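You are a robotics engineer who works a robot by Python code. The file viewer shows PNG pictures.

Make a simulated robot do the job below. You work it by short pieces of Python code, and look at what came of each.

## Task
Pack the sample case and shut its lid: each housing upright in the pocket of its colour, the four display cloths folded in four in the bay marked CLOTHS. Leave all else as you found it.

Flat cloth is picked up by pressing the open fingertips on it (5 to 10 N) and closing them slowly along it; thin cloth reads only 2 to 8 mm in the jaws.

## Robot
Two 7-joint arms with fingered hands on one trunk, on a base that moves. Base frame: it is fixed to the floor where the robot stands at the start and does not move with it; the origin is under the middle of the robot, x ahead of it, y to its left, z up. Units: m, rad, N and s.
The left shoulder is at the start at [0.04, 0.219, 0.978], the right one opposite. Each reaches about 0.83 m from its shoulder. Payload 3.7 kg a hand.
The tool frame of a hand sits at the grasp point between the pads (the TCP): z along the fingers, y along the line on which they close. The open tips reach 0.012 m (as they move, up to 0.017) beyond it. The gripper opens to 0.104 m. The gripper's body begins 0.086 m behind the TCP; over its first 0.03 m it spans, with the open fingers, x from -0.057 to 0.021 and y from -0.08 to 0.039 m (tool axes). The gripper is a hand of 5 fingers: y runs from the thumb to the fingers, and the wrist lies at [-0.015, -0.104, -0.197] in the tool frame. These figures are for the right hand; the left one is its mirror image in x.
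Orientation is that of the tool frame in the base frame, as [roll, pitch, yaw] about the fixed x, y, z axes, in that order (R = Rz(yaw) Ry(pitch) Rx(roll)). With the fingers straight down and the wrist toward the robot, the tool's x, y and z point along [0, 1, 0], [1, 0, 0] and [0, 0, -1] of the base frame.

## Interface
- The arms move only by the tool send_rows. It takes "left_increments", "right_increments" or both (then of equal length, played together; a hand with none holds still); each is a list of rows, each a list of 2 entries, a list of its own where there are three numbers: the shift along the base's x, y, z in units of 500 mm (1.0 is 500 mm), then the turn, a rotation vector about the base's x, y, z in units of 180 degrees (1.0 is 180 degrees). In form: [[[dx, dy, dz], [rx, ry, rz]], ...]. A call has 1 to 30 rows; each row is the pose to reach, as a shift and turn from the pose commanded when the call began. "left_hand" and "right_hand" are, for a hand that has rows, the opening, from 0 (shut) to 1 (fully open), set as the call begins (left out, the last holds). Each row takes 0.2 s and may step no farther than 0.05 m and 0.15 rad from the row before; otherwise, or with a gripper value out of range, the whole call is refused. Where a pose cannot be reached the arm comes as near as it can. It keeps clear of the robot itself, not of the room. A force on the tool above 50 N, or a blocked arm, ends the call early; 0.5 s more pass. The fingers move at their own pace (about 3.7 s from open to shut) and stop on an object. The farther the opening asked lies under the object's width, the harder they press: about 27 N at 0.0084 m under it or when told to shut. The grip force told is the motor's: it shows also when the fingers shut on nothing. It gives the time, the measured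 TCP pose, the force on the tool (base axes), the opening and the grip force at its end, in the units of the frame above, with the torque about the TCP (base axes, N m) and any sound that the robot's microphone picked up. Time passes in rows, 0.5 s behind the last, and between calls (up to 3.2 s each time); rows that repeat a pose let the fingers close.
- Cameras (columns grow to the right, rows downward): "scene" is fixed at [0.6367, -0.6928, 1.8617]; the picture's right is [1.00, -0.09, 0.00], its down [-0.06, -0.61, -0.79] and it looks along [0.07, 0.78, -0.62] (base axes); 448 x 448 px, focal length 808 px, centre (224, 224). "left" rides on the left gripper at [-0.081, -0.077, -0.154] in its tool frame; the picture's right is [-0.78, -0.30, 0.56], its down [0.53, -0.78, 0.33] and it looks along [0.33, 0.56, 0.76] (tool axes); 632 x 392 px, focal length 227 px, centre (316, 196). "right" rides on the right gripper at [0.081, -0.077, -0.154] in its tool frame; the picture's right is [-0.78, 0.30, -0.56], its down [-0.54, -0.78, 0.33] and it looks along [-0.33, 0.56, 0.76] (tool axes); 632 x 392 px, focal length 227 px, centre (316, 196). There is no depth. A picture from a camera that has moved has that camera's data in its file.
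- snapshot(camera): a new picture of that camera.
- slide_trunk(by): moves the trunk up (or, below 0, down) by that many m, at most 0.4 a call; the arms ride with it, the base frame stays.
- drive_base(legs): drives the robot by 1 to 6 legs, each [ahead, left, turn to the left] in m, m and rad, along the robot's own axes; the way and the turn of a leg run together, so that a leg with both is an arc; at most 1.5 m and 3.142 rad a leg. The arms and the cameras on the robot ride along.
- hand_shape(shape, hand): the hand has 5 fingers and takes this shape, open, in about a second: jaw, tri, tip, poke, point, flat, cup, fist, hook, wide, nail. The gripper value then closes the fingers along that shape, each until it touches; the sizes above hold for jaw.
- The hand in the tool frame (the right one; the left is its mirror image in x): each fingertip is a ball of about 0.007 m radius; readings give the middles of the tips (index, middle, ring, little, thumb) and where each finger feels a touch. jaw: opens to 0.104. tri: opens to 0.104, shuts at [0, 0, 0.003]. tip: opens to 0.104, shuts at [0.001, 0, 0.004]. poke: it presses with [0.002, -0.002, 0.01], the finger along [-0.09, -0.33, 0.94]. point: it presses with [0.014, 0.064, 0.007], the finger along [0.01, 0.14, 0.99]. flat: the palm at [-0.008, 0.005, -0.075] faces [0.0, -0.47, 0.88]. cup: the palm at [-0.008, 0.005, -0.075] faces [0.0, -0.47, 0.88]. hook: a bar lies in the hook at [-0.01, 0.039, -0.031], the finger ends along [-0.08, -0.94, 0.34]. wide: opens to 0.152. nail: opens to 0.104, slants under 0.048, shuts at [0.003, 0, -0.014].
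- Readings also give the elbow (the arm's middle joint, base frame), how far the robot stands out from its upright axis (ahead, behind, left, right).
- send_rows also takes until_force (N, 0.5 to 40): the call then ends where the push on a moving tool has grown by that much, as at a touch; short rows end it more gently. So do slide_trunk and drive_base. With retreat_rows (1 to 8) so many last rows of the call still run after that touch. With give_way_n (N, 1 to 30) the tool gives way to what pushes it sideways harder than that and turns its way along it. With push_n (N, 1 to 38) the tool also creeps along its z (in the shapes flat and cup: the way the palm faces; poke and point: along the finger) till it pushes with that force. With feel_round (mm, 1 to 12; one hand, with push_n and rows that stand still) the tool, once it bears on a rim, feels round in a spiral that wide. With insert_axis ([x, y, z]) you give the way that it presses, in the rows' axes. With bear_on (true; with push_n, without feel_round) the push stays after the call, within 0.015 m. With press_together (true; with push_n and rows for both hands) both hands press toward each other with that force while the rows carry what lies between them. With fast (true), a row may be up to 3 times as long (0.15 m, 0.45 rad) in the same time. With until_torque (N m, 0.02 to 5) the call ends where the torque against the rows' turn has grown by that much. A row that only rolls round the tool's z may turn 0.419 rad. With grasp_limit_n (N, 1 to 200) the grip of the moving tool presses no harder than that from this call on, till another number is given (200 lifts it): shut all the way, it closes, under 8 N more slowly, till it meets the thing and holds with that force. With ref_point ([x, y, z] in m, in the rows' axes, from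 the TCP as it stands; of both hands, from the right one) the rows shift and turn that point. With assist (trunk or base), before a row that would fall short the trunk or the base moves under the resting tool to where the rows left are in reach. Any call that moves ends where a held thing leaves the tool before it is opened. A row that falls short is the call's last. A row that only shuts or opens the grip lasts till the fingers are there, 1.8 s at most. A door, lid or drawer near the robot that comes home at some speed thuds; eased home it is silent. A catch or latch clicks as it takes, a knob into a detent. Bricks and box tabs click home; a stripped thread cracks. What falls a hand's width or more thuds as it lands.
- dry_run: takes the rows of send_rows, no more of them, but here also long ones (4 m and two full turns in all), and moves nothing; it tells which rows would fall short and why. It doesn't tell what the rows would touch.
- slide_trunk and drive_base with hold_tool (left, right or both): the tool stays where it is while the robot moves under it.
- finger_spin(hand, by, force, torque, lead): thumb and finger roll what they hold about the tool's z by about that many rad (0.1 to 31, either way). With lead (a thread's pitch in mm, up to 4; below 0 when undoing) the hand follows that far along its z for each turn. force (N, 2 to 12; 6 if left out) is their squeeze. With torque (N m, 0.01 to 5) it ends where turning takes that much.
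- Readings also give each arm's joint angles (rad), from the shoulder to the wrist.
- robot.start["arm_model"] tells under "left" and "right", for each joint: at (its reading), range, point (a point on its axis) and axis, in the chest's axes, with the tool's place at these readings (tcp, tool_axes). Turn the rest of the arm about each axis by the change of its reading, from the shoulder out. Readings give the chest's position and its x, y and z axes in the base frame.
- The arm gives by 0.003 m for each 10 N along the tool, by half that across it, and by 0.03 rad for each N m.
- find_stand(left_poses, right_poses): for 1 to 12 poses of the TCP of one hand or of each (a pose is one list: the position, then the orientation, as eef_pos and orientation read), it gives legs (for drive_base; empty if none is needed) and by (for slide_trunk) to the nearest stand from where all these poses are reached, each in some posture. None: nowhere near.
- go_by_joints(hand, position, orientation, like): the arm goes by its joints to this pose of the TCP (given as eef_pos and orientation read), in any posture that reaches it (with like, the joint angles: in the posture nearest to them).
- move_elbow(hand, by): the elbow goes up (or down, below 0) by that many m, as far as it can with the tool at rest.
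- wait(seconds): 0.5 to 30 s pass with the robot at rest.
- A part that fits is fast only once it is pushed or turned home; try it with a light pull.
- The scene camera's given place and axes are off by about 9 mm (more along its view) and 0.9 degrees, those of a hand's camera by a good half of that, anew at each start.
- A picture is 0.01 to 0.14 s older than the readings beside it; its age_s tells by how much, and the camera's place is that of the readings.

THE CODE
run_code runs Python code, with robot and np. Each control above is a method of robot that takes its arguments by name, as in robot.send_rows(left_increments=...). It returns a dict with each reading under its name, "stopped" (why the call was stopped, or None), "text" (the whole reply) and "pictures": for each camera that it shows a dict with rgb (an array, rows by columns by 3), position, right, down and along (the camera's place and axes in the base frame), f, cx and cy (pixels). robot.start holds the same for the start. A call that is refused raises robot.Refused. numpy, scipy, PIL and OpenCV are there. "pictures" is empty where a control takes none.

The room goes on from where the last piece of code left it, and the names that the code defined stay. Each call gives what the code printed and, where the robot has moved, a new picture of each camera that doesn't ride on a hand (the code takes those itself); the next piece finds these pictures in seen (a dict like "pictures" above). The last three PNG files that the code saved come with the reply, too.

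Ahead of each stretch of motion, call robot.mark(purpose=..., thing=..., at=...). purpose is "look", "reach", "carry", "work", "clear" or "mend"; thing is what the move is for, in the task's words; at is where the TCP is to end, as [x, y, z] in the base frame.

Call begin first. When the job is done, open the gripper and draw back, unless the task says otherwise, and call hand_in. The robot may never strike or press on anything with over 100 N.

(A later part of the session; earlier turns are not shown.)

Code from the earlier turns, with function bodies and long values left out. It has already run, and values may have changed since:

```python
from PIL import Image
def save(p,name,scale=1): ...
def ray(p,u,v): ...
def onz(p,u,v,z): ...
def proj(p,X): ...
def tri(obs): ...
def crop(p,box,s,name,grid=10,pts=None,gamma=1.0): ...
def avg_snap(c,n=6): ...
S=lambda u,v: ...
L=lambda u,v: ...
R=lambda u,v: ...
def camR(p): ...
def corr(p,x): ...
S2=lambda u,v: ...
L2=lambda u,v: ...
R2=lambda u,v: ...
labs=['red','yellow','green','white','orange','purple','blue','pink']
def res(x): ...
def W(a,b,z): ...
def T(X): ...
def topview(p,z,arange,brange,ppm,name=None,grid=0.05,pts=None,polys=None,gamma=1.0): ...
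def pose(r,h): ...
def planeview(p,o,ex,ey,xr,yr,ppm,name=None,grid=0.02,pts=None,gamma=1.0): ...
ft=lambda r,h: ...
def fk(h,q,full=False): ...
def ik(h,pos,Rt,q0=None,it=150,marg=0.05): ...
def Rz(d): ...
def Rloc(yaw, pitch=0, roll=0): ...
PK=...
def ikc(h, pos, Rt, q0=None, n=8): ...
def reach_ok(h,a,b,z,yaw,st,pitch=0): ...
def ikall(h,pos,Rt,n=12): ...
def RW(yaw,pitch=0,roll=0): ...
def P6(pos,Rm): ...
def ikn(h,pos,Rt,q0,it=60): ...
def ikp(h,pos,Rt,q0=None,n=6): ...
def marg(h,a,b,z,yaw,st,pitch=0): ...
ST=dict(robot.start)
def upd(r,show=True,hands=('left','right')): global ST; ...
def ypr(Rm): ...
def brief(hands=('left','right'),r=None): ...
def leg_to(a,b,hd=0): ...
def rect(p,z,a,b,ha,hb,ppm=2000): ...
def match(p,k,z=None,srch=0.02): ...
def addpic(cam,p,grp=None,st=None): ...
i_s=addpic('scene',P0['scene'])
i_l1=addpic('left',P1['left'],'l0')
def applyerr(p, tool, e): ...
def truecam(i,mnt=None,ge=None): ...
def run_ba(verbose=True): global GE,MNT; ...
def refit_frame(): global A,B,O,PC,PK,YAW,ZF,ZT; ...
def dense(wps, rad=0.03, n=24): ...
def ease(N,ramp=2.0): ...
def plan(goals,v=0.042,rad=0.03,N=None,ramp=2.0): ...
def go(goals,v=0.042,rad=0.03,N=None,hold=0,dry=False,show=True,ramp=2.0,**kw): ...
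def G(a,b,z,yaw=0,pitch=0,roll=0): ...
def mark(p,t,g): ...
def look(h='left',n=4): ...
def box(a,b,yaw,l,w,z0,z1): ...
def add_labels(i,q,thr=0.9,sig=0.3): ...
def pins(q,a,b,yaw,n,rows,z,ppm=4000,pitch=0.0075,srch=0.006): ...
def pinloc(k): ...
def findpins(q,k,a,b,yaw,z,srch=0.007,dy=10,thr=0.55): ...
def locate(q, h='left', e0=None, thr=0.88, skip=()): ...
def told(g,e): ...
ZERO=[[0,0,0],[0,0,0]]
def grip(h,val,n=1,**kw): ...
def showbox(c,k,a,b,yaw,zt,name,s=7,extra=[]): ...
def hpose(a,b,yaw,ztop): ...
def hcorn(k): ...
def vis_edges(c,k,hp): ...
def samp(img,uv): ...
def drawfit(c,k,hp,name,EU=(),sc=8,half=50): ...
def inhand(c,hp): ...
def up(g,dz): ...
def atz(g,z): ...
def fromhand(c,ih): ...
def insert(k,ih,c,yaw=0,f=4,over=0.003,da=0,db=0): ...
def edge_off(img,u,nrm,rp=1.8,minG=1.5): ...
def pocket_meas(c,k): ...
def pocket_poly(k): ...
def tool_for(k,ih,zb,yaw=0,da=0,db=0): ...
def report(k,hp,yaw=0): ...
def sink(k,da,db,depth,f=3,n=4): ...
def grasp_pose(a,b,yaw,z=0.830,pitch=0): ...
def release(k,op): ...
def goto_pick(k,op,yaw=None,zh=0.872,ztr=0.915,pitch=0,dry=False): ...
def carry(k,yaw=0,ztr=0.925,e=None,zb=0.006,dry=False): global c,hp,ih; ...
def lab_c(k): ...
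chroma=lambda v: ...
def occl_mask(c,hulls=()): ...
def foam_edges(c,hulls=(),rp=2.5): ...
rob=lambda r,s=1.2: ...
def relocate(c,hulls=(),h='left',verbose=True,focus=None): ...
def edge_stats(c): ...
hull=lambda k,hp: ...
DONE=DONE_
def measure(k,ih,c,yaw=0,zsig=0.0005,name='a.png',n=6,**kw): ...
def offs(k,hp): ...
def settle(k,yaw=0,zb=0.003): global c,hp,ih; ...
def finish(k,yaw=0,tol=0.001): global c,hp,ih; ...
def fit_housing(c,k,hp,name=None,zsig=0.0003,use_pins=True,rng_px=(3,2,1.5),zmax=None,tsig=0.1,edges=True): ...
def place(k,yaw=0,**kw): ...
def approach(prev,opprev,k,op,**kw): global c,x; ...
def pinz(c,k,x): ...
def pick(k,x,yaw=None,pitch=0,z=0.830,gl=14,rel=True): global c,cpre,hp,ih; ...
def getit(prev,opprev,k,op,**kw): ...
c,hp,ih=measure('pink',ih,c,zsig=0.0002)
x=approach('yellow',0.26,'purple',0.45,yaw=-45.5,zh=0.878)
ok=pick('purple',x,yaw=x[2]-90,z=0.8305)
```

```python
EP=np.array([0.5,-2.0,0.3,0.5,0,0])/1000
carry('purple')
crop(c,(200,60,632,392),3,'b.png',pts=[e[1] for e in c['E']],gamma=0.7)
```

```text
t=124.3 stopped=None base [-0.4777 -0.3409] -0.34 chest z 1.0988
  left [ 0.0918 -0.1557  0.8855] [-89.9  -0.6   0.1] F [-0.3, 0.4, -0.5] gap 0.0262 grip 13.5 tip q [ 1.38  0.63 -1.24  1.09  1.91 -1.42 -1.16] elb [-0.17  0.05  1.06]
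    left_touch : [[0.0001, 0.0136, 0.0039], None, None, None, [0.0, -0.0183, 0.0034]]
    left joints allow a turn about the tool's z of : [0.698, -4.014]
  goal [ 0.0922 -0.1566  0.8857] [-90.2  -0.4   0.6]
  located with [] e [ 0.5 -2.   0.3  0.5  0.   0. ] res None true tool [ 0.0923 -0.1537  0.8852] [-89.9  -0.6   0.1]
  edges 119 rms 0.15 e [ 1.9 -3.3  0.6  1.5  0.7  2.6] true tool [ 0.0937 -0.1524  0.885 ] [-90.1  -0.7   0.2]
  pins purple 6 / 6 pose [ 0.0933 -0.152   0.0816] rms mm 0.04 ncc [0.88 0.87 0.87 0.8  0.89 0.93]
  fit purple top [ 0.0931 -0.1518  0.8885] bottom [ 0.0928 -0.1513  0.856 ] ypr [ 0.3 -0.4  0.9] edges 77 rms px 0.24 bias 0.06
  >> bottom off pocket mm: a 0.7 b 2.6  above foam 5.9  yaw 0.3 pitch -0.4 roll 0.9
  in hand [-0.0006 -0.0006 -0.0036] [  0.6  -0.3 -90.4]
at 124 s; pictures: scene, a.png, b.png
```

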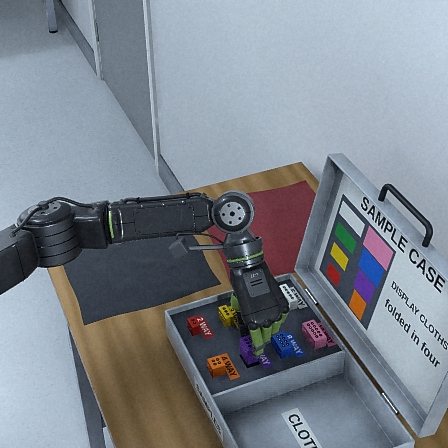

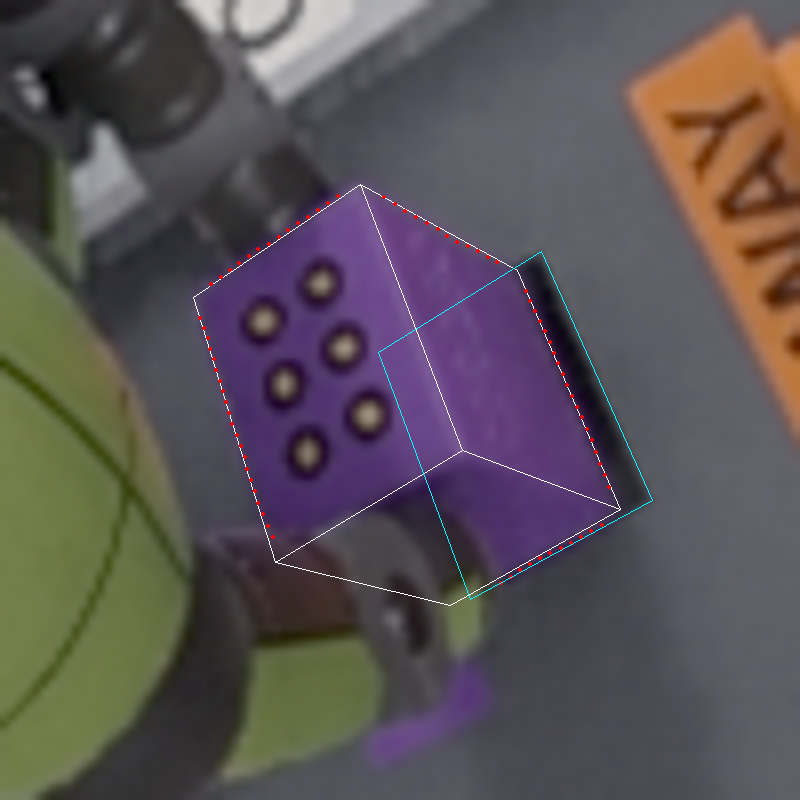

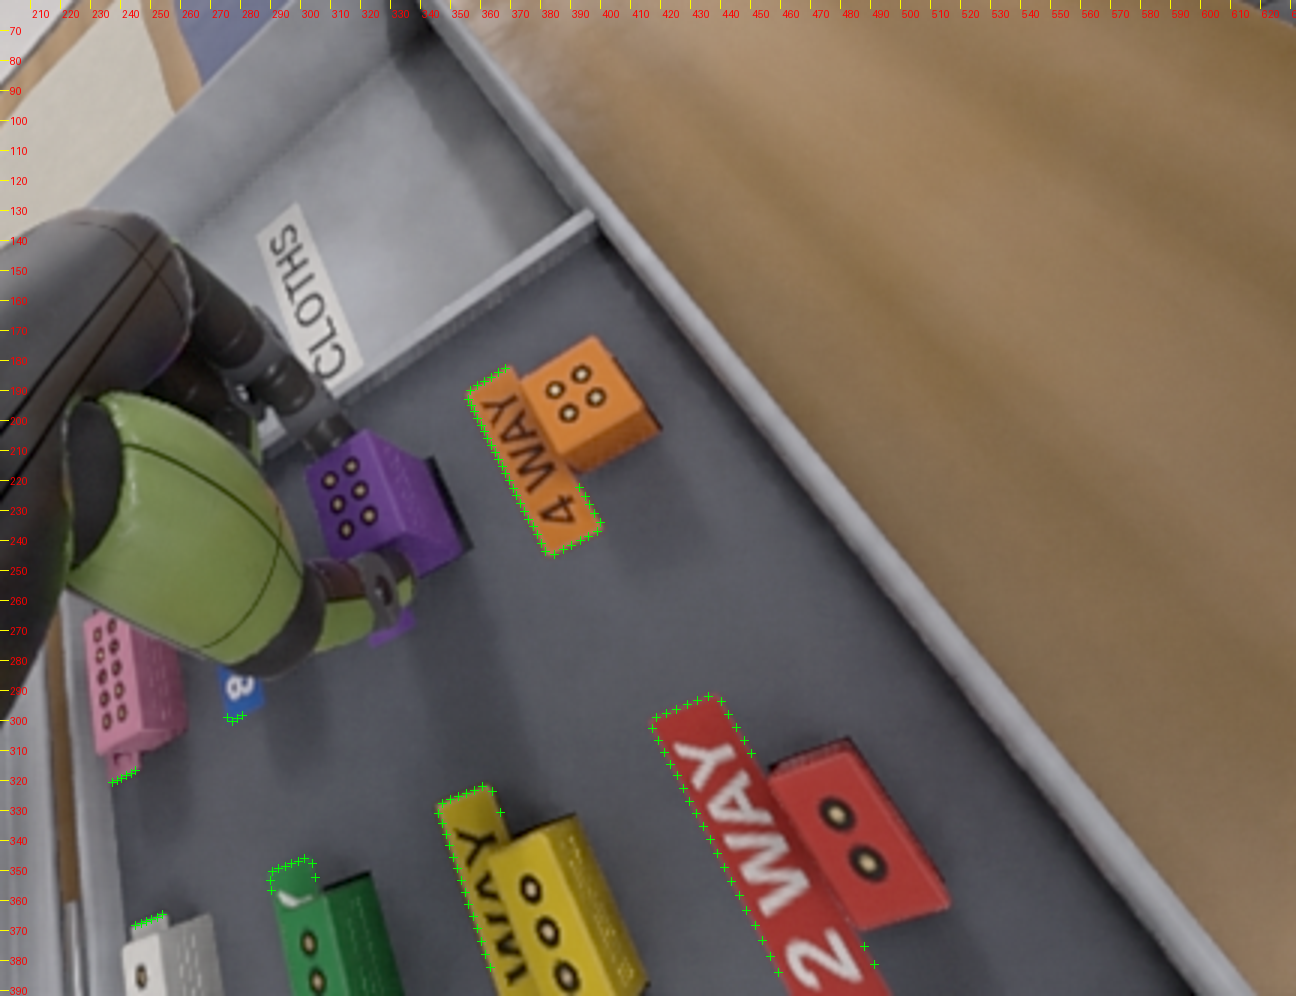

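```python
settle('purple');ok=finish('purple',tol=0.0013);print(ok)
```

```text
t=125.0 stopped=None base [-0.4777 -0.3409] -0.34 chest z 1.0988
  left [ 0.0914 -0.1584  0.8828] [-90.1   0.4   0.7] F [-0.4, 0.0, -0.3] gap 0.0262 grip 14.3 tip q [ 1.36  0.64 -1.23  1.1   1.92 -1.41 -1.17] elb [-0.17  0.05  1.05]
    left_touch : [[0.0003, 0.0144, 0.004], None, None, None, [-0.0007, -0.0177, 0.0034]]
    left joints allow a turn about the tool's z of : [0.873, -4.014]
  goal [ 0.0908 -0.1577  0.8826] [-90.3   0.3   0.5]
  located with [] e [ 1.9 -3.3  0.6  1.5  0.7  2.6] res None true tool [ 0.0934 -0.1551  0.8822] [-90.2   0.3   0.8]
  edges 119 rms 0.16 e [ 1.9 -3.2  0.7  1.8  1.   2.9] true tool [ 0.0933 -0.1552  0.8821] [-90.2   0.3   0.8]
  pins purple 6 / 6 pose [ 0.0927 -0.1544  0.2542] rms mm 0.05 ncc [0.87 0.88 0.86 0.79 0.9  0.93]
  fit purple top [ 0.0927 -0.1543  0.8857] bottom [ 0.0927 -0.1544  0.8532] ypr [ 0.3  0.1 -0.1] edges 77 rms px 0.26 bias 0.08
  >> bottom off pocket mm: a 0.6 b -0.5  above foam 3.1  yaw 0.3 pitch 0.1 roll -0.1
  in hand [-0.0006 -0.0008 -0.0036] [  0.7  -0.4 -90.5]
t=126.3 stopped=None base [-0.4777 -0.3409] -0.34 chest z 1.0983
  left [ 0.0903 -0.158   0.8662] [-90.1   0.5   0.7] F [-0.6, 0.4, 3.2] gap 0.0262 grip 14.0 tip q [ 1.35  0.64 -1.27  1.1   1.94 -1.37 -1.19] elb [-0.17  0.05  1.05]
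    left_touch : [[-0.0005, 0.0143, 0.0036], None, None, None, [0.0006, -0.0184, 0.0024]]
    left joints allow a turn about the tool's z of : [0.873, -4.014]
  went down 0.0166
  sunk 0.0135
  located with [] e [ 1.9 -3.2  0.7  1.8  1.   2.9] res None true tool [ 0.0922 -0.1548  0.8655] [-90.2   0.4   0.8]
True
at 126 s; pictures: scene, a.png, b.png
```

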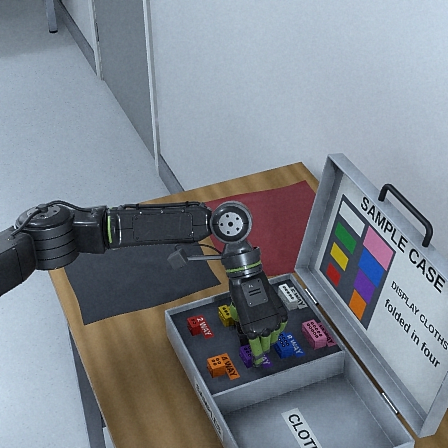

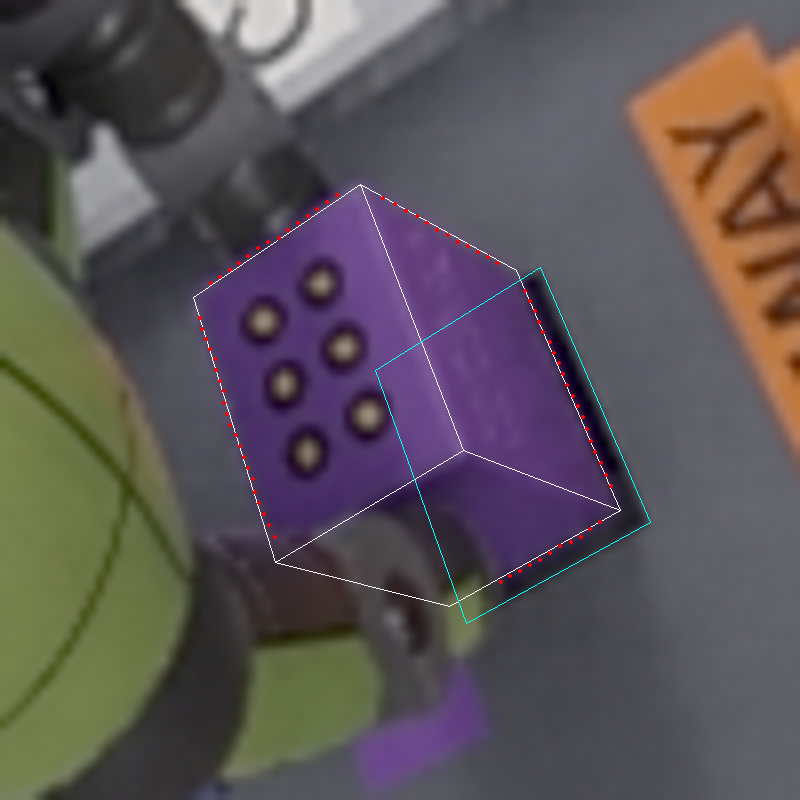

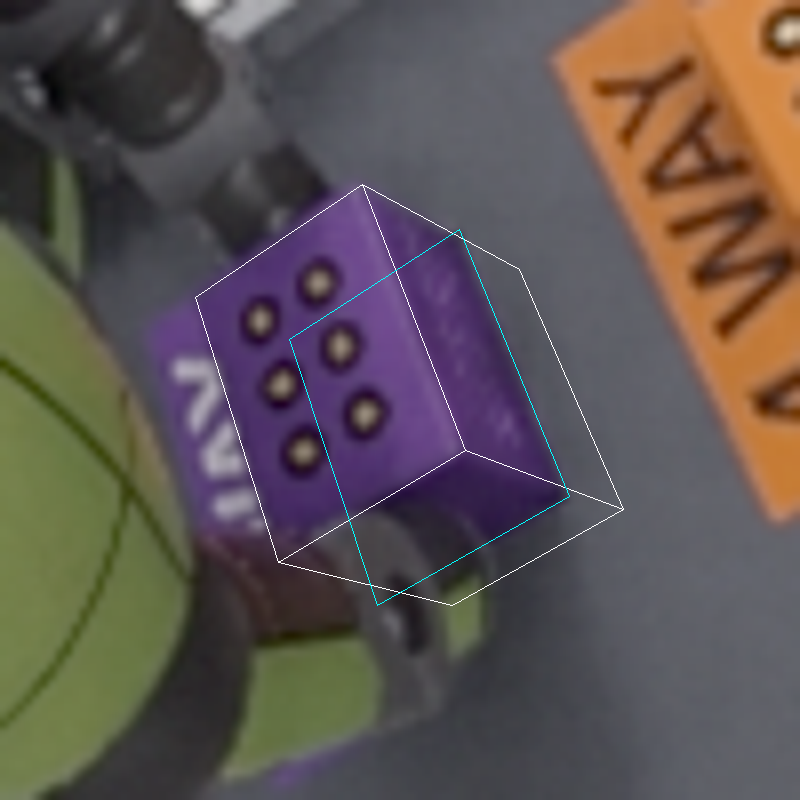

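```python
def seq(h,poses,st,q0=None):
    q=np.array(ST[h+'_joint angles'] if q0 is None else q0);s=''
    for (a,b,z,yaw,*pp) in poses:
        q,e,m=ikp(h,np.array([a-st[0],b-st[1],z-st[2]]),Rloc(yaw,*pp),q,n=5)
        s+=(' %.2f(%d)'%(m.min(),m.argmin()+1)) if e<0.002 else ' XX%.0f(%d)'%(e*1000,m.argmin()+1)
    return s
for st in [(-0.40,0.05,1.08),(-0.40,0.12,1.08),(-0.40,0.2,1.08),(-0.43,0.12,1.05),(-0.37,0.12,1.1)]:
    print(st)
    print('  L',seq('left',[(0.006,0.322,0.81,-8),(0.006,0.322,0.97,-8),(0.1,0.322,0.82,-8),(0.305,0.305,0.81,-8),(0.305,0.305,0.97,-8)],st))
    print('  R',seq('right',[(0.006,0.101,0.81,8),(0.006,0.101,0.97,8),(0.1,0.101,0.82,8),(0.305,0.088,0.81,8),(0.305,0.088,0.97,8)],st))
    print('  R2',seq('right',[(0.1,0.101,0.82,8),(0.05,0.21,0.81,90),(0.05,0.21,1.0,90),(0.1,0,1.02,45),(0.18,-0.305,1.0,0),(0.08,-0.305,0.82,0),(0.12,-0.33,0.82,-90)],st))
    print('  L2',seq('left',[(0.1,0.322,0.82,-8),(0.05,0.21,0.81,-90),(0.05,0.21,1.0,-90),(0.12,-0.27,1.0,-90),(0.12,-0.33,0.82,-90)],st))
```

```text
(-0.4, 0.05, 1.08)
  L  0.22(4) 0.23(4) 0.56(4) 0.81(4) 0.79(4)
  R  0.52(4) 0.54(4) 0.58(2) XX4(4) XX8(4)
  R2  0.59(2) XX81(7) XX67(7) 0.24(7) 0.35(7) 0.55(4) 0.36(6)
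  L2  0.56(4) 0.82(4) 0.61(6) XX224(2) XX319(2)
(-0.4, 0.12, 1.08)
  L  0.17(4) 0.19(4) 0.52(4) 0.81(2) 0.80(2)
  R  0.36(4) 0.37(4) 0.61(5) 0.44(2) 0.38(7)
  R2  0.60(5) XX84(7) XX66(7) 0.09(7) 0.13(7) 0.41(7) 0.39(6)
  L2  0.52(4) 0.81(4) 0.68(6) XX277(2) XX376(2)
(-0.4, 0.2, 1.08)
  L  0.20(4) 0.22(4) 0.54(4) 0.65(2) 0.64(2)
  R  0.23(4) 0.24(4) 0.56(4) 0.46(7) 0.34(7)
  R2  0.56(4) XX96(7) XX73(7) XX16(7) XX24(7) 0.03(7) 0.47(6)
  L2  0.54(4) 0.87(4) 0.76(6) XX369(2) XX477(2)
(-0.43, 0.12, 1.05)
  L  0.26(4) 0.33(4) 0.63(4) 0.54(4) 0.36(4)
  R  0.44(4) 0.50(4) 0.71(5) XX12(7) XX21(7)
  R2  0.69(5) XX96(7) XX82(7) 0.01(7) 0.04(7) 0.35(7) 0.39(6)
  L2  0.63(4) 0.88(6) 0.62(6) XX280(2) XX384(2)
(-0.37, 0.12, 1.1)
  L  0.09(4) 0.06(4) 0.42(4) 0.91(2) 0.85(6)
  R  0.29(4) 0.26(4) 0.54(5) 0.55(2) 0.57(2)
  R2  0.52(5) XX69(7) XX52(7) 0.18(7) 0.19(7) 0.47(7) 0.39(6)
  L2  0.42(4) 0.70(4) 0.70(4) XX267(2) XX415(4)
at 126 s; pictures: none, as the robot has not moved
```

```python
qf=np.array(ST['right_joint angles']);qf[4]+=np.pi;qf[5]*=-1;qf[6]+=np.pi
pr_=np.array([0.446,-0.36,1.02-1.098])
qf,e,m=ikn('right',pr_,Rloc(0),qf,it=80);print(qf.round(2),e)
for st in [(-0.40,0.05,1.08),(-0.40,0.12,1.08),(-0.40,0.16,1.1),(-0.41,0.12,1.1)]:
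    print(st)
    print('  R',seq('right',[(0.006,0.101,0.81,8),(0.006,0.101,0.97,8),(0.1,0.101,0.82,8),(0.305,0.088,0.81,8),(0.305,0.088,0.97,8)],st,qf))
    print('  R2',seq('right',[(0.1,0.101,0.82,8),(0.05,0.21,0.81,90),(0.05,0.21,1.0,90),(0.1,0,1.02,45),(0.18,-0.305,1.0,0),(0.08,-0.305,0.82,0),(0.18,-0.305,0.82,0)],st,qf))
    print('  R3',seq('right',[(0.05,0.21,1.0,90),(0.12,-0.25,1.0,90),(0.12,-0.35,1.0,90),(0.12,-0.28,0.82,90),(0.12,-0.33,0.82,90)],st,qf))
for st in [(-0.40,-0.52,1.08),(-0.40,-0.58,1.1),(-0.41,-0.55,1.1)]:
    print(st)
    print('  R',seq('right',[(0.003,-0.73,0.81,8),(0.003,-0.73,0.97,8),(0.1,-0.73,0.82,8),(0.30,-0.718,0.81,8),(0.3,-0.718,0.97,8)],st,qf))
    print('  L',seq('left',[(0.003,-0.512,0.81,-8),(0.003,-0.512,0.97,-8),(0.1,-0.51,0.82,-8),(0.3,-0.497,0.81,-8),(0.3,-0.497,0.97,-8)],st))
    print('  L2',seq('left',[(0.1,-0.51,0.82,-8),(0.05,-0.62,0.81,-90),(0.05,-0.62,1.0,-90),(0.12,-0.3,1.0,-90),(0.12,-0.33,0.82,-90),(0.18,-0.305,0.82,0),(0.08,-0.305,0.82,0)],st))
```

```text
[ 1.89  1.4  -1.51  2.02  1.4  -1.36  0.64] 2.659656106704567e-16
(-0.4, 0.05, 1.08)
  R  0.52(4) 0.54(4) 0.59(2) XX4(4) XX989(1)
  R2  0.60(2) 0.45(2) 0.43(2) 0.79(4) 0.79(6) 0.55(4) 0.97(4)
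  R3  0.43(2) 0.38(6) 0.22(6) 0.61(6) 0.50(6)
(-0.4, 0.12, 1.08)
  R  0.36(4) 0.37(4) 0.68(4) 0.44(2) 0.43(2)
  R2  0.68(4) 0.66(2) 0.64(2) 0.76(4) 0.80(6) 0.69(4) 1.08(3)
  R3  0.64(2) 0.27(6) XX10(6) 0.47(6) 0.33(6)
(-0.4, 0.16, 1.1)
  R  0.30(4) 0.28(4) 0.63(4) 0.55(2) 0.56(2)
  R2  0.63(4) 0.77(2) 0.76(2) 0.73(4) 0.84(6) 0.81(4) 1.11(3)
  R3  0.76(2) 0.23(6) XX26(6) XX874(7) XX1161(1)
(-0.41, 0.12, 1.1)
  R  0.41(4) 0.38(4) 0.73(4) 0.36(2) 0.38(2)
  R2  0.73(4) 0.64(2) 0.63(2) 0.77(4) 0.84(6) 0.75(4) 1.09(3)
  R3  0.63(2) 0.29(6) XX12(6) XX799(7) XX1182(7)
(-0.4, -0.52, 1.08)
  R  0.16(4) 0.18(4) 0.52(4) 0.86(2) 0.84(2)
  L  0.37(4) 0.38(4) 0.69(4) 0.44(2) 0.43(2)
  L2  0.65(6) 0.64(2) 0.61(2) 0.48(6) 0.80(6) 0.85(4) 0.43(4)
(-0.4, -0.58, 1.1)
  R  0.19(4) 0.17(4) 0.54(4) 0.73(2) 0.74(2)
  L  0.28(4) 0.25(4) 0.61(4) 0.60(2) 0.62(2)
  L2  0.61(4) 0.80(2) 0.79(2) 0.44(6) 0.75(6) 0.89(4) 0.47(4)
(-0.41, -0.55, 1.1)
  R  0.22(4) 0.19(4) 0.58(4) 0.75(2) 0.76(2)
  L  0.36(4) 0.33(4) 0.70(4) 0.47(2) 0.49(2)
  L2  0.70(4) 0.70(2) 0.69(2) 0.46(6) 0.77(6) 0.92(4) 0.49(4)
at 126 s; pictures: none, as the robot has not moved
```

```python
release('purple',0.42)
gl=[atz(pose(ST,'left'),0.94),G(-0.06,-0.14,0.99,-8)]
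mark('clear','purple housing',gl[-1])
r=go({'left':gl},rad=0.04,left_hand=0.6)
r=upd(robot.hand_shape(shape='jaw',hand='left'),hands=['left'])
pl=look();c=locate(pl,skip=DONE,e0=np.zeros(6));c=relocate(c)
for k in labs:
    try: 
        xx,_=findpins(c,k,*PK[k],0,0.8705,srch=0.004,thr=0.4)
    except Exception as ex: print(k,ex)
save(c,'a.png',2)
gr=G(-0.06,-0.42,1.0,8)
qt,e,m=ikp('right',np.array([0.4177,-0.079,1.0-1.098]),Rloc(8),qf);print(qt.round(2),e)
mark('reach','black cloth',gr)
try:
    r=upd(robot.go_by_joints(hand='right',position=list(map(float,gr[0])),orientation=P6(*gr)[3:],like=list(map(float,qt))))
except robot.Refused as ex: print('refused',ex)
```

```text
t=131.0 stopped=None base [-0.4777 -0.3409] -0.34 chest z 1.0986
  left [-0.0602 -0.1397  0.9907] [-8.2 -0.1  0.1] F [-0.1, 0.5, -0.2] gap 0.062 grip 0.1 tip q [ 1.66  1.11 -1.3   2.3   1.27 -1.48  1.05] elb [-0.28  0.15  1.12]
    left joints allow a turn about the tool's z of : [3.84, -2.443]
t=131.9 stopped=None base [-0.4777 -0.3409] -0.34 chest z 1.0986
  left [-0.06   -0.1399  0.9906] [-8.3 -0.2  0.1] F [-0.2, 0.4, -0.2] gap 0.0955 grip 0.1 jaw q [ 1.66  1.11 -1.3   2.3   1.27 -1.48  1.04] elb [-0.28  0.15  1.12]
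  located with [] e [0. 0. 0. 0. 0. 0.] res None true tool [-0.06   -0.1399  0.9906] [-8.3 -0.2  0.1]
  edges 49 rms 0.21 e [ 1.   2.2 -0.5 -1.3  0.2 -0.1] true tool [-0.0577 -0.1392  0.991 ] [-8.3 -0.1  0.1]
  pins yellow 3 / 3 pose [ 0.0921 -0.0534  1.5186] rms mm 0.07 ncc [0.51 0.5  0.5 ]
  pins orange 4 / 4 pose [ 0.0324 -0.1532 -0.1334] rms mm 0.12 ncc [0.73 0.62 0.78 0.82]
  pins purple 5 / 6 pose [ 0.0915 -0.1541  0.7815] rms mm 0.29 ncc [0.65 0.72 0.72 0.53 0.74]
  pins blue 5 / 8 pose [ 0.1518 -0.1542 -0.6111] rms mm 0.19 ncc [0.51 0.47 0.44 0.54 0.49]
  pins pink 10 / 10 pose [ 0.2113 -0.1539  0.3487] rms mm 0.24 ncc [0.49 0.61 0.61 0.63 0.48 0.49 0.48 0.48 0.48 0.47]
[ 2.04  0.66 -1.71  2.19  1.32 -1.37  1.45] 1.4745033645177965e-16
t=137.2 stopped=None base [-0.4777 -0.3409] -0.34 chest z 1.0981
  left [-0.0602 -0.1384  0.9902] [-8.3 -0.1  0.1] F [-0.2, 0.2, -0.6] gap 0.0981 grip 0.1 jaw q [ 1.66  1.11 -1.3   2.3   1.27 -1.48  1.04] elb [-0.28  0.15  1.12]
  right [-0.0595 -0.4195  1.0004] [7.9 0.  0.2] F [0.1, -0.1, 0.1] gap 0.0629 grip 0.0 jaw q [ 2.01  0.66 -1.67  2.2   1.31 -1.4   1.45] elb [-0.2  -0.74  1.21]
at 137 s; pictures: scene, a.png
```

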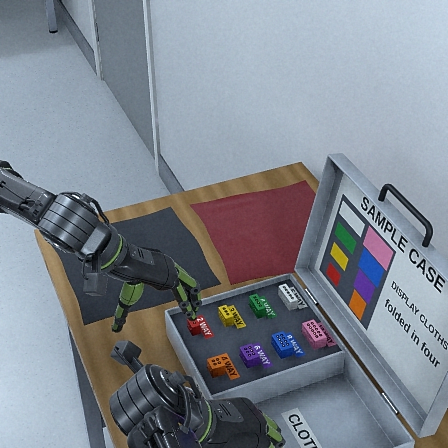

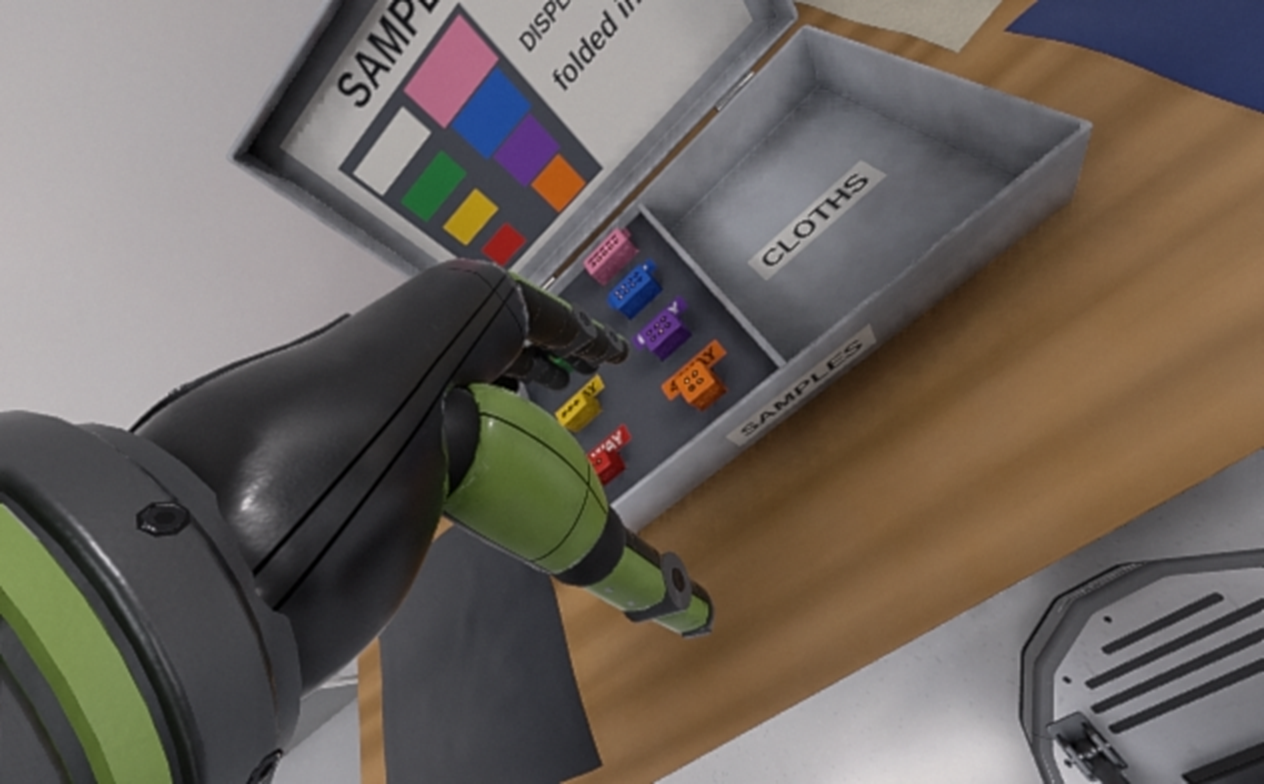

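```python
lg=leg_to(-0.41,0.13);print(lg)
mark('reach','black cloth',W(0.007,0.33,0.99))
r=upd(robot.drive_base(legs=[lg]))
ZT=0.7995
def views(ar,br,ppm=1500,z=None,name='a.png',gamma=0.8,pts=None,polys=None,which=('scene','left','right'),grid=0.05):
    z=ZT+0.001 if z is None else z
    global V
    V={h:look(h,3) for h in which}
    ims=[topview(V[h],z,ar,br,ppm,gamma=gamma,pts=pts,polys=polys,grid=grid) for h in which]
    im=Image.new('RGB',(sum(i.width for i in ims),ims[0].height));x=0
    for i in ims: im.paste(i,(x,0));x+=i.width
    im.save(name)
views((-0.18,0.48),(0.0,0.42),1300)
q=truecam(i_s);q2=truecam(i_l1)
ims=[topview(p_,ZT+0.001,(-0.18,0.48),(0.0,0.42),1500,gamma=0.8,grid=0.02) for p_ in (q,q2)]
im=Image.new('RGB',(ims[0].width*2,ims[0].height));im.paste(ims[0],(0,0));im.paste(ims[1],(ims[0].width,0));im.save('b.png')
```

```text
[0.06633266091393623, 0.47112095422081035, 0.005911952590988645]
t=140.6 stopped=None base [-0.4098  0.1291] 0.18 chest z 1.0983
  left [0.0029 0.3358 0.99  ] [-7.8 -0.1  0.1] F [-0.3, 0.4, 0.1] gap 0.0981 grip 0.1 jaw q [ 1.66  1.11 -1.3   2.3   1.27 -1.48  1.04] elb [-0.21  0.62  1.12]
  right [0.0059 0.0549 1.0006] [ 8.6 -0.   0.1] F [-0.1, -0.1, -0.1] gap 0.0629 grip 0.0 jaw q [ 2.01  0.66 -1.67  2.2   1.31 -1.4   1.45] elb [-0.13 -0.27  1.21]
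at 141 s; pictures: scene, a.png, b.png
```

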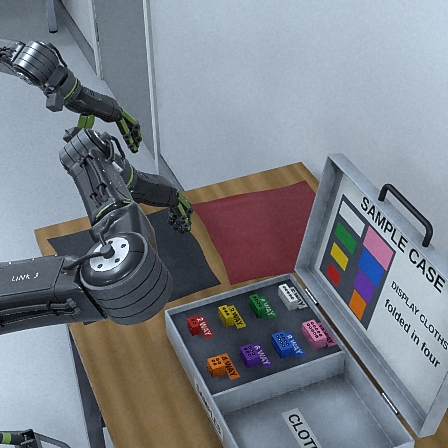

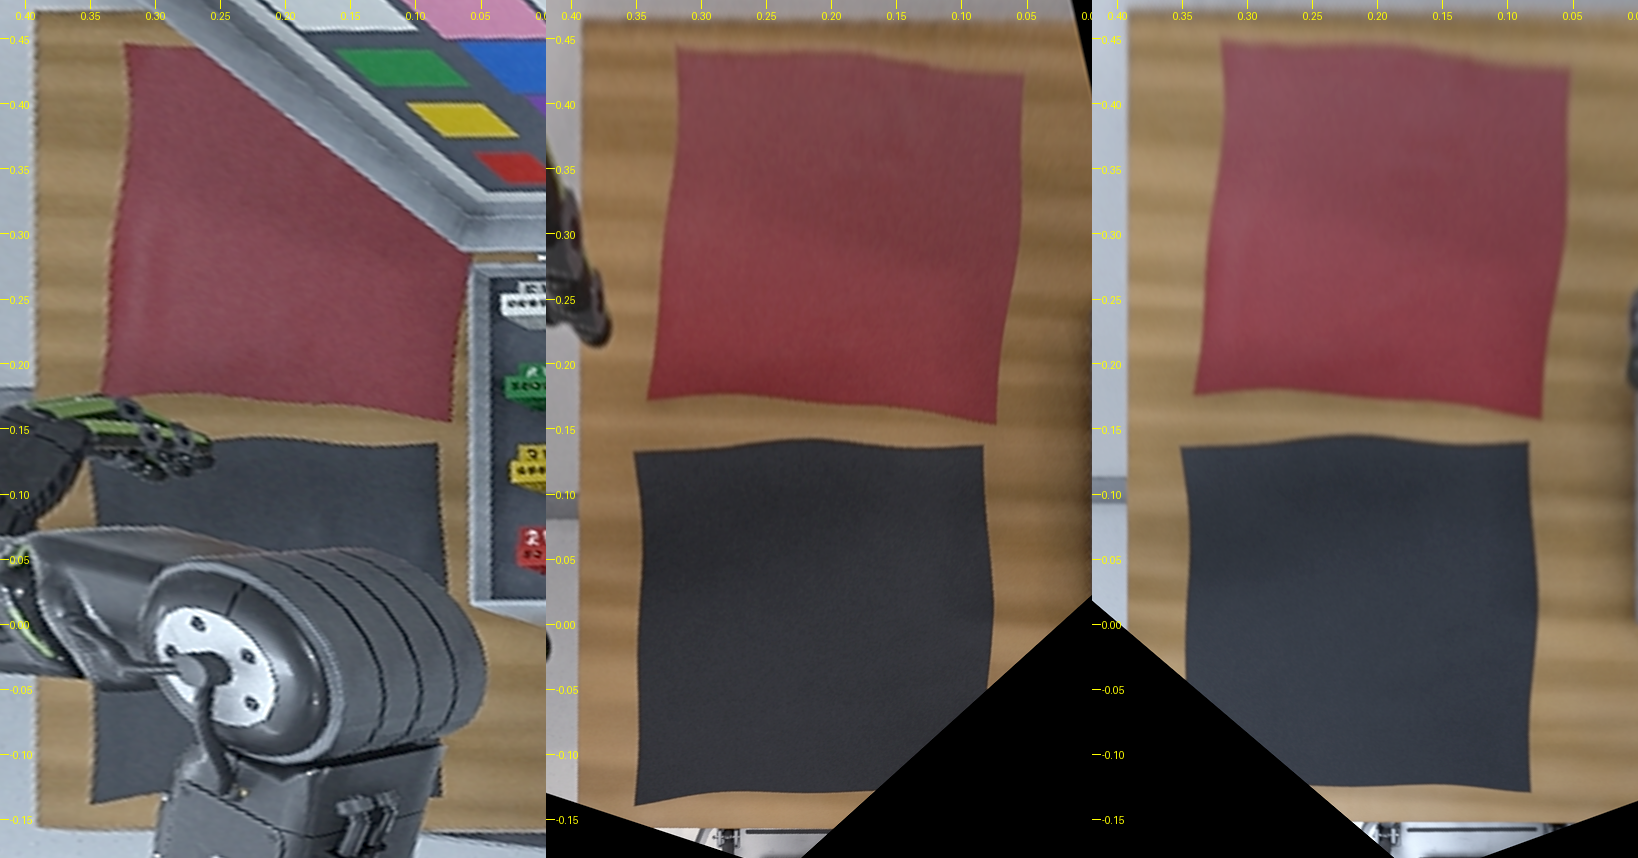

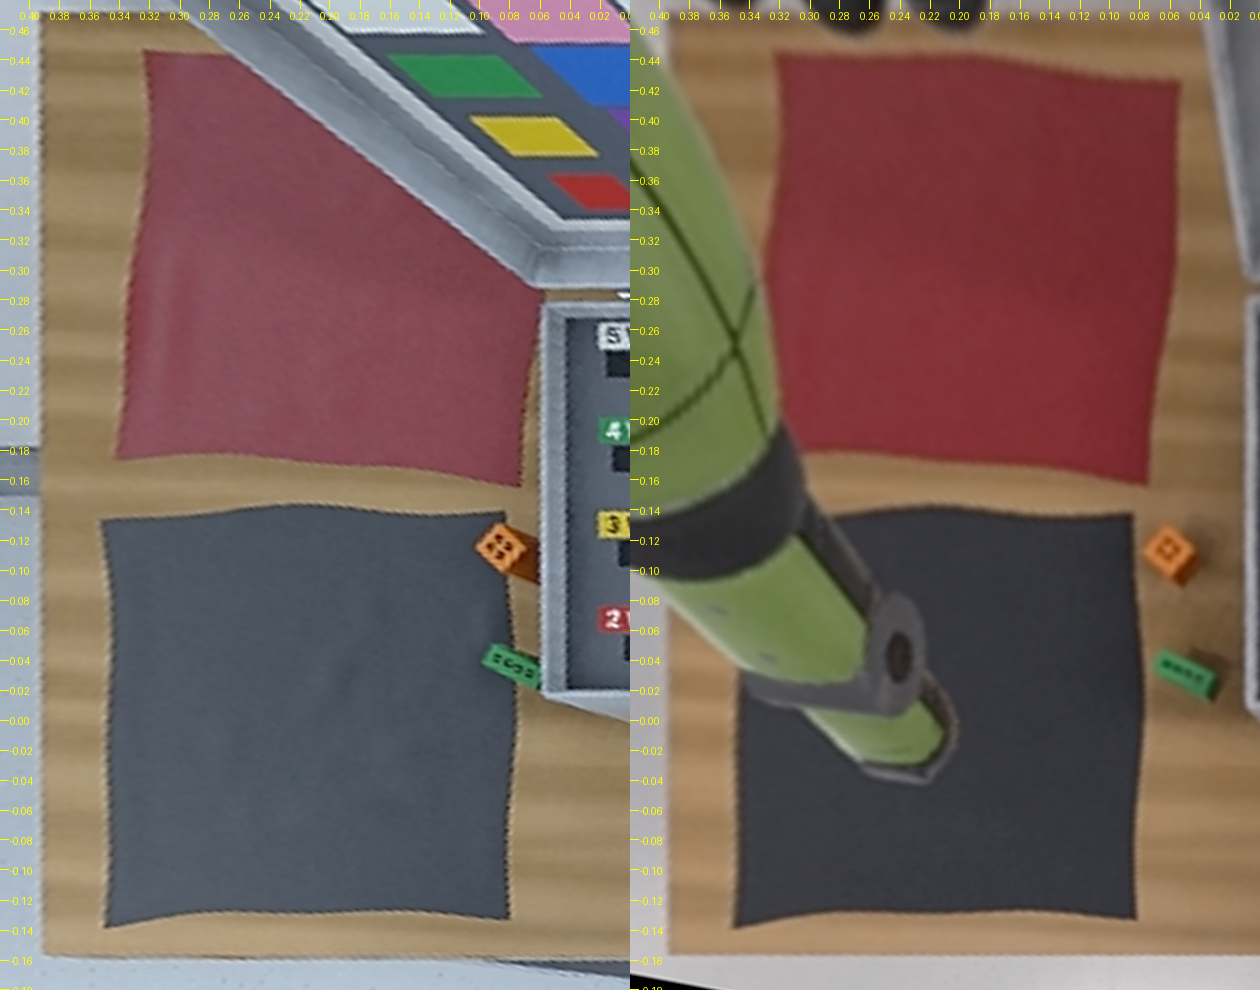

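```python
gl=G(-0.001,0.319,0.817,-6);gr=G(0.005,0.105,0.817,6)
goals={'left':[atz(gl,0.87),gl],'right':[atz(gr,0.87),gr]}
r=go(goals,dry=True)
if 'every row' in r['text']:
    mark('reach','black cloth',gr)
    r=go(goals,left_hand=0.58,right_hand=0.58,ramp=3)
    mark('work','black cloth',gr)
    r=upd(robot.send_rows(left_increments=[ZERO]*4,right_increments=[ZERO]*4,push_n=7));print(r['text'][:1500])
    pl=look('left');pr=look('right');save(pl,'a.png',2);save(pr,'b.png',2)
```

```text
7 rows: every row is in reach
left fingertips at the last pose, as now bent (base frame): [[0.588, 0.642, 0.813], [0.59, 0.66, 0.813], [0.587, 0.677, 0.817], [0.582, 0.691, 0.836], [0.475, 0.626, 0.816]]
right fingertips at the last pose, as now bent (base frame): [[0.636, 0.456, 0.813], [0.643, 0.44, 0.813], [0.65, 0.426, 0.817], [0.658, 0.413, 0.829], [0.568, 0.42, 0.814]]
t=143.4 stopped=None base [-0.4098  0.1291] 0.18 chest z 1.0976
  left [-8.000e-04  3.174e-01  8.172e-01] [-6.2  0.  -0.2] F [0.0, 0.3, -0.4] gap 0.0609 grip 0.1 jaw q [ 1.26  1.06 -1.56  2.33  0.66 -1.26  1.29] elb [-0.21  0.62  1.05]
  right [0.0051 0.1044 0.8169] [ 6.4 -0.2 -0.1] F [0.0, -0.3, 0.1] gap 0.0612 grip 0.1 jaw q [ 1.63  0.41 -1.94  2.14  0.77 -1.35  1.81] elb [-0.07 -0.2   1.11]
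    left joints allow a turn about the tool's z of : [4.014, -1.745]
    right joints allow a turn about the tool's z of : [1.571, -1.047]
t=144.7 stopped=None base [-0.4098  0.1291] 0.18 chest z 1.0979
  left [-4.000e-04  3.167e-01  8.121e-01] [-6.2  0.2 -0.2] F [-0.3, 1.0, 7.8] gap 0.0598 grip 0.1 jaw q [ 1.25  1.06 -1.57  2.32  0.64 -1.25  1.3 ] elb [-0.21  0.62  1.04]
  right [0.0051 0.1054 0.8106] [ 5.9  0.1 -0.1] F [0.5, -1.1, 9.9] gap 0.0612 grip 0.1 jaw q [ 1.61  0.4  -1.94  2.12  0.75 -1.36  1.82] elb [-0.07 -0.2   1.1 ]
    left_mean force : [-0.35, 0.62, 4.1]
    right_mean force : [0.31, -0.36, 4.1]
    left joints allow a turn about the tool's z of : [4.014, -1.745]
    right joints allow a turn about the tool's z of : [1.571, -1.047]
time_s: 144.7
left_eef_pos: [0.535, 0.6372, 0.8121]
left_orientation: [3.138, 0.004, 1.766]
left_contact_force: [-0.3, 1.0, 7.8]
left_mean force: [-0.35, 0.62, 4.1]
left_wrist_torque: [0.0, 0.02, 0.0]
left_finger_gap: 0.0598
left_gripper_force: 0.1
left_shape: jaw
left_fingertips: [[-0.0073, 0.0384, 0.0036], [0.0103, 0.037, 0.0041], [0.0272, 0.0382, -0.0005], [0.0429, 0.0395, -0.0122], [0.0003, -0.0384, 0.0031]]
left_joint angles: [1.246, 1.058, -1.567, 2.318, 0.639, -1.248, 1.297]
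left_elbow: [0.248, 0.86, 1.043]
right_eef_pos: [0.6033, 0.4371, 0.8106]
right_orientation: [3.14, 0.002, 1.976]
right_contact_force: [0.5, -1.1, 9.9]
right_mean force: [0.31, -0.36, 4.1]
right_wrist_torque: [-0.07, 0.1, 0.02]
right_finger_gap: 0.0612
right_gripper_force: 0.1
right_shape: jaw
right_fingertips: [[0.0068, 0.0376, 0.0041], [-0.0113, 0.0366, 0.0036], [-0.0267, 0.0378, 0.0], [-0.0421, 0.0402, -0.0122], [-0.0013, -0.0394, 0.0026]]
right_joint angles: [1.613, 0.403, -1.943, 2.124, 0.749, -1.358, 1.824]
right_elbow: [0.6219, 0.1271, 1.1039]
left joints allow a turn about the tool's z of: [4.014, -1.745]
right joints allow a turn about the tool's z of: [1.571, -1.047]
trunk travel left (down, up): [-0.336, 0.135]
robot x, y, heading: [0.2002, 0.336, 0.306]
stands out: [0.48, 0.38, 0.55, 0.39]
chest position: [0.2002, 0.336, 1.0979]
chest axes: [[0.9532, 0.3023, -0.0002], [-0.3023, 0.9532, -0.0007], [0.0, 0.0007, 1.0]]
at 145 s; pictures: scene, a.png, b.png
```

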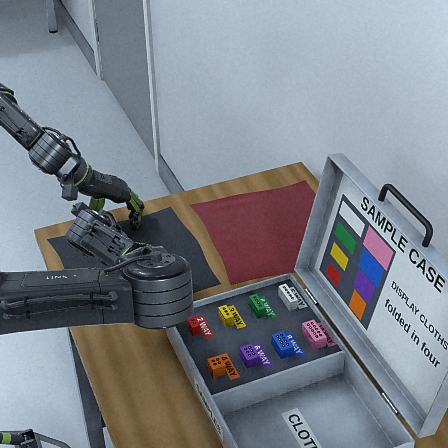

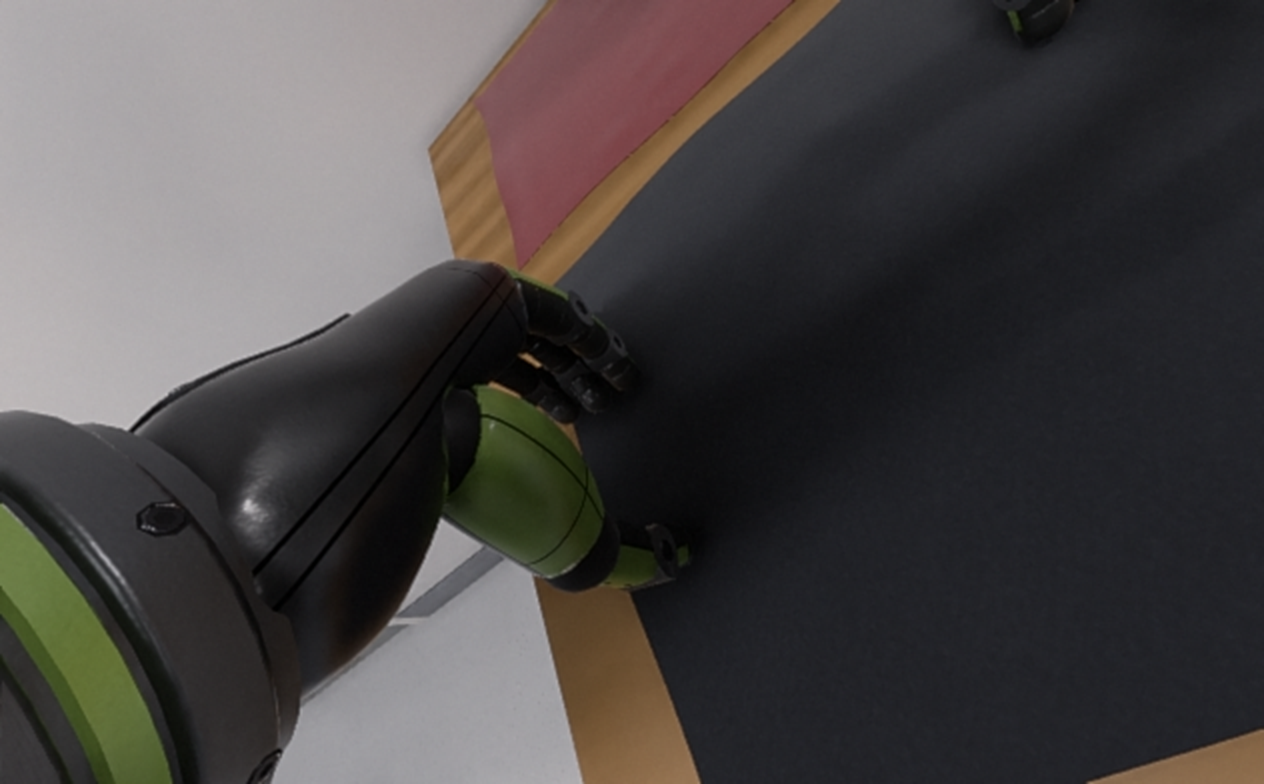

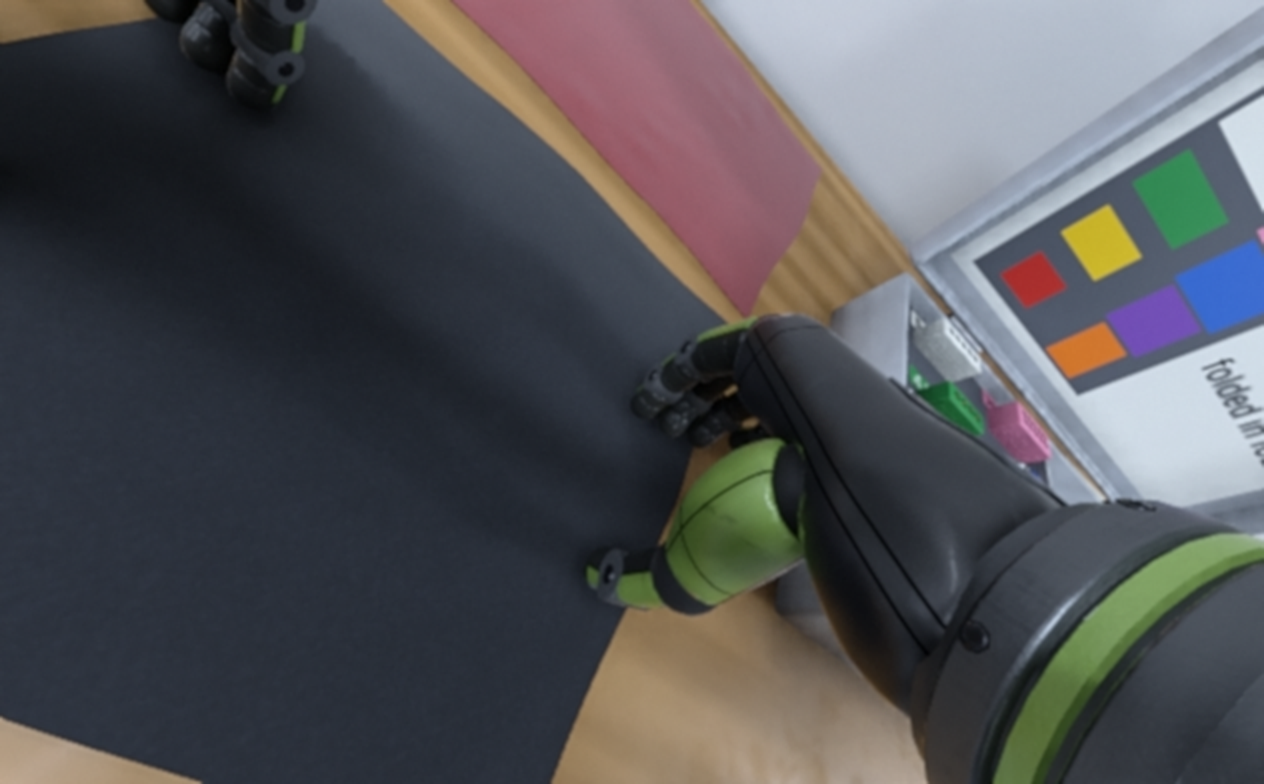

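```python
mark('work','black cloth',pose(ST,'right'))
r=upd(robot.send_rows(left_increments=[ZERO]*11,right_increments=[ZERO]*11,left_hand=0,right_hand=0,push_n=7,grasp_limit_n=27))
print(ST['left_fingertips'],ST['right_fingertips'])
def both(g=0.6):
    global pl,pr
    pl=look('left',3);pr=look('right',3)
    for p_,n in((pl,'a.png'),(pr,'b.png')): Image.fromarray((255*(p_['rgb']/255.)**g).astype(np.uint8)).resize((1264,784),Image.LANCZOS).save(n)
both()
```

```text
t=149.7 stopped=None base [-0.4098  0.1291] 0.18 chest z 1.0979
  left [-7.000e-04  3.156e-01  8.130e-01] [-6.3  0.2 -0.3] F [0.3, -1.0, 7.2] gap 0.0 grip 27.5 jaw q [ 1.25  1.06 -1.56  2.32  0.64 -1.25  1.3 ] elb [-0.21  0.62  1.04]
  right [0.0047 0.1063 0.8114] [6.  0.3 0.2] F [-1.1, 1.4, 7.3] gap 0.0 grip 27.3 jaw q [ 1.61  0.4  -1.94  2.13  0.74 -1.36  1.83] elb [-0.07 -0.2   1.1 ]
    left_mean force : [0.08, -0.88, 6.96]
    right_mean force : [-1.28, 1.23, 6.89]
    left joints allow a turn about the tool's z of : [4.014, -1.745]
    right joints allow a turn about the tool's z of : [1.571, -1.047]
[[-0.0067, 0.0032, 0.0038], [0.0099, 0.0015, 0.0044], [0.028, -0.0013, 0.0004], [0.0431, 0.0022, -0.0124], [-0.0007, -0.0087, 0.0028]] [[0.0064, 0.0018, 0.0036], [-0.0109, 0.0012, 0.0046], [-0.027, 0.0001, 0.0013], [-0.0429, 0.0018, -0.0124], [0.0002, -0.0098, 0.0024]]
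at 150 s; pictures: scene, a.png, b.png
```

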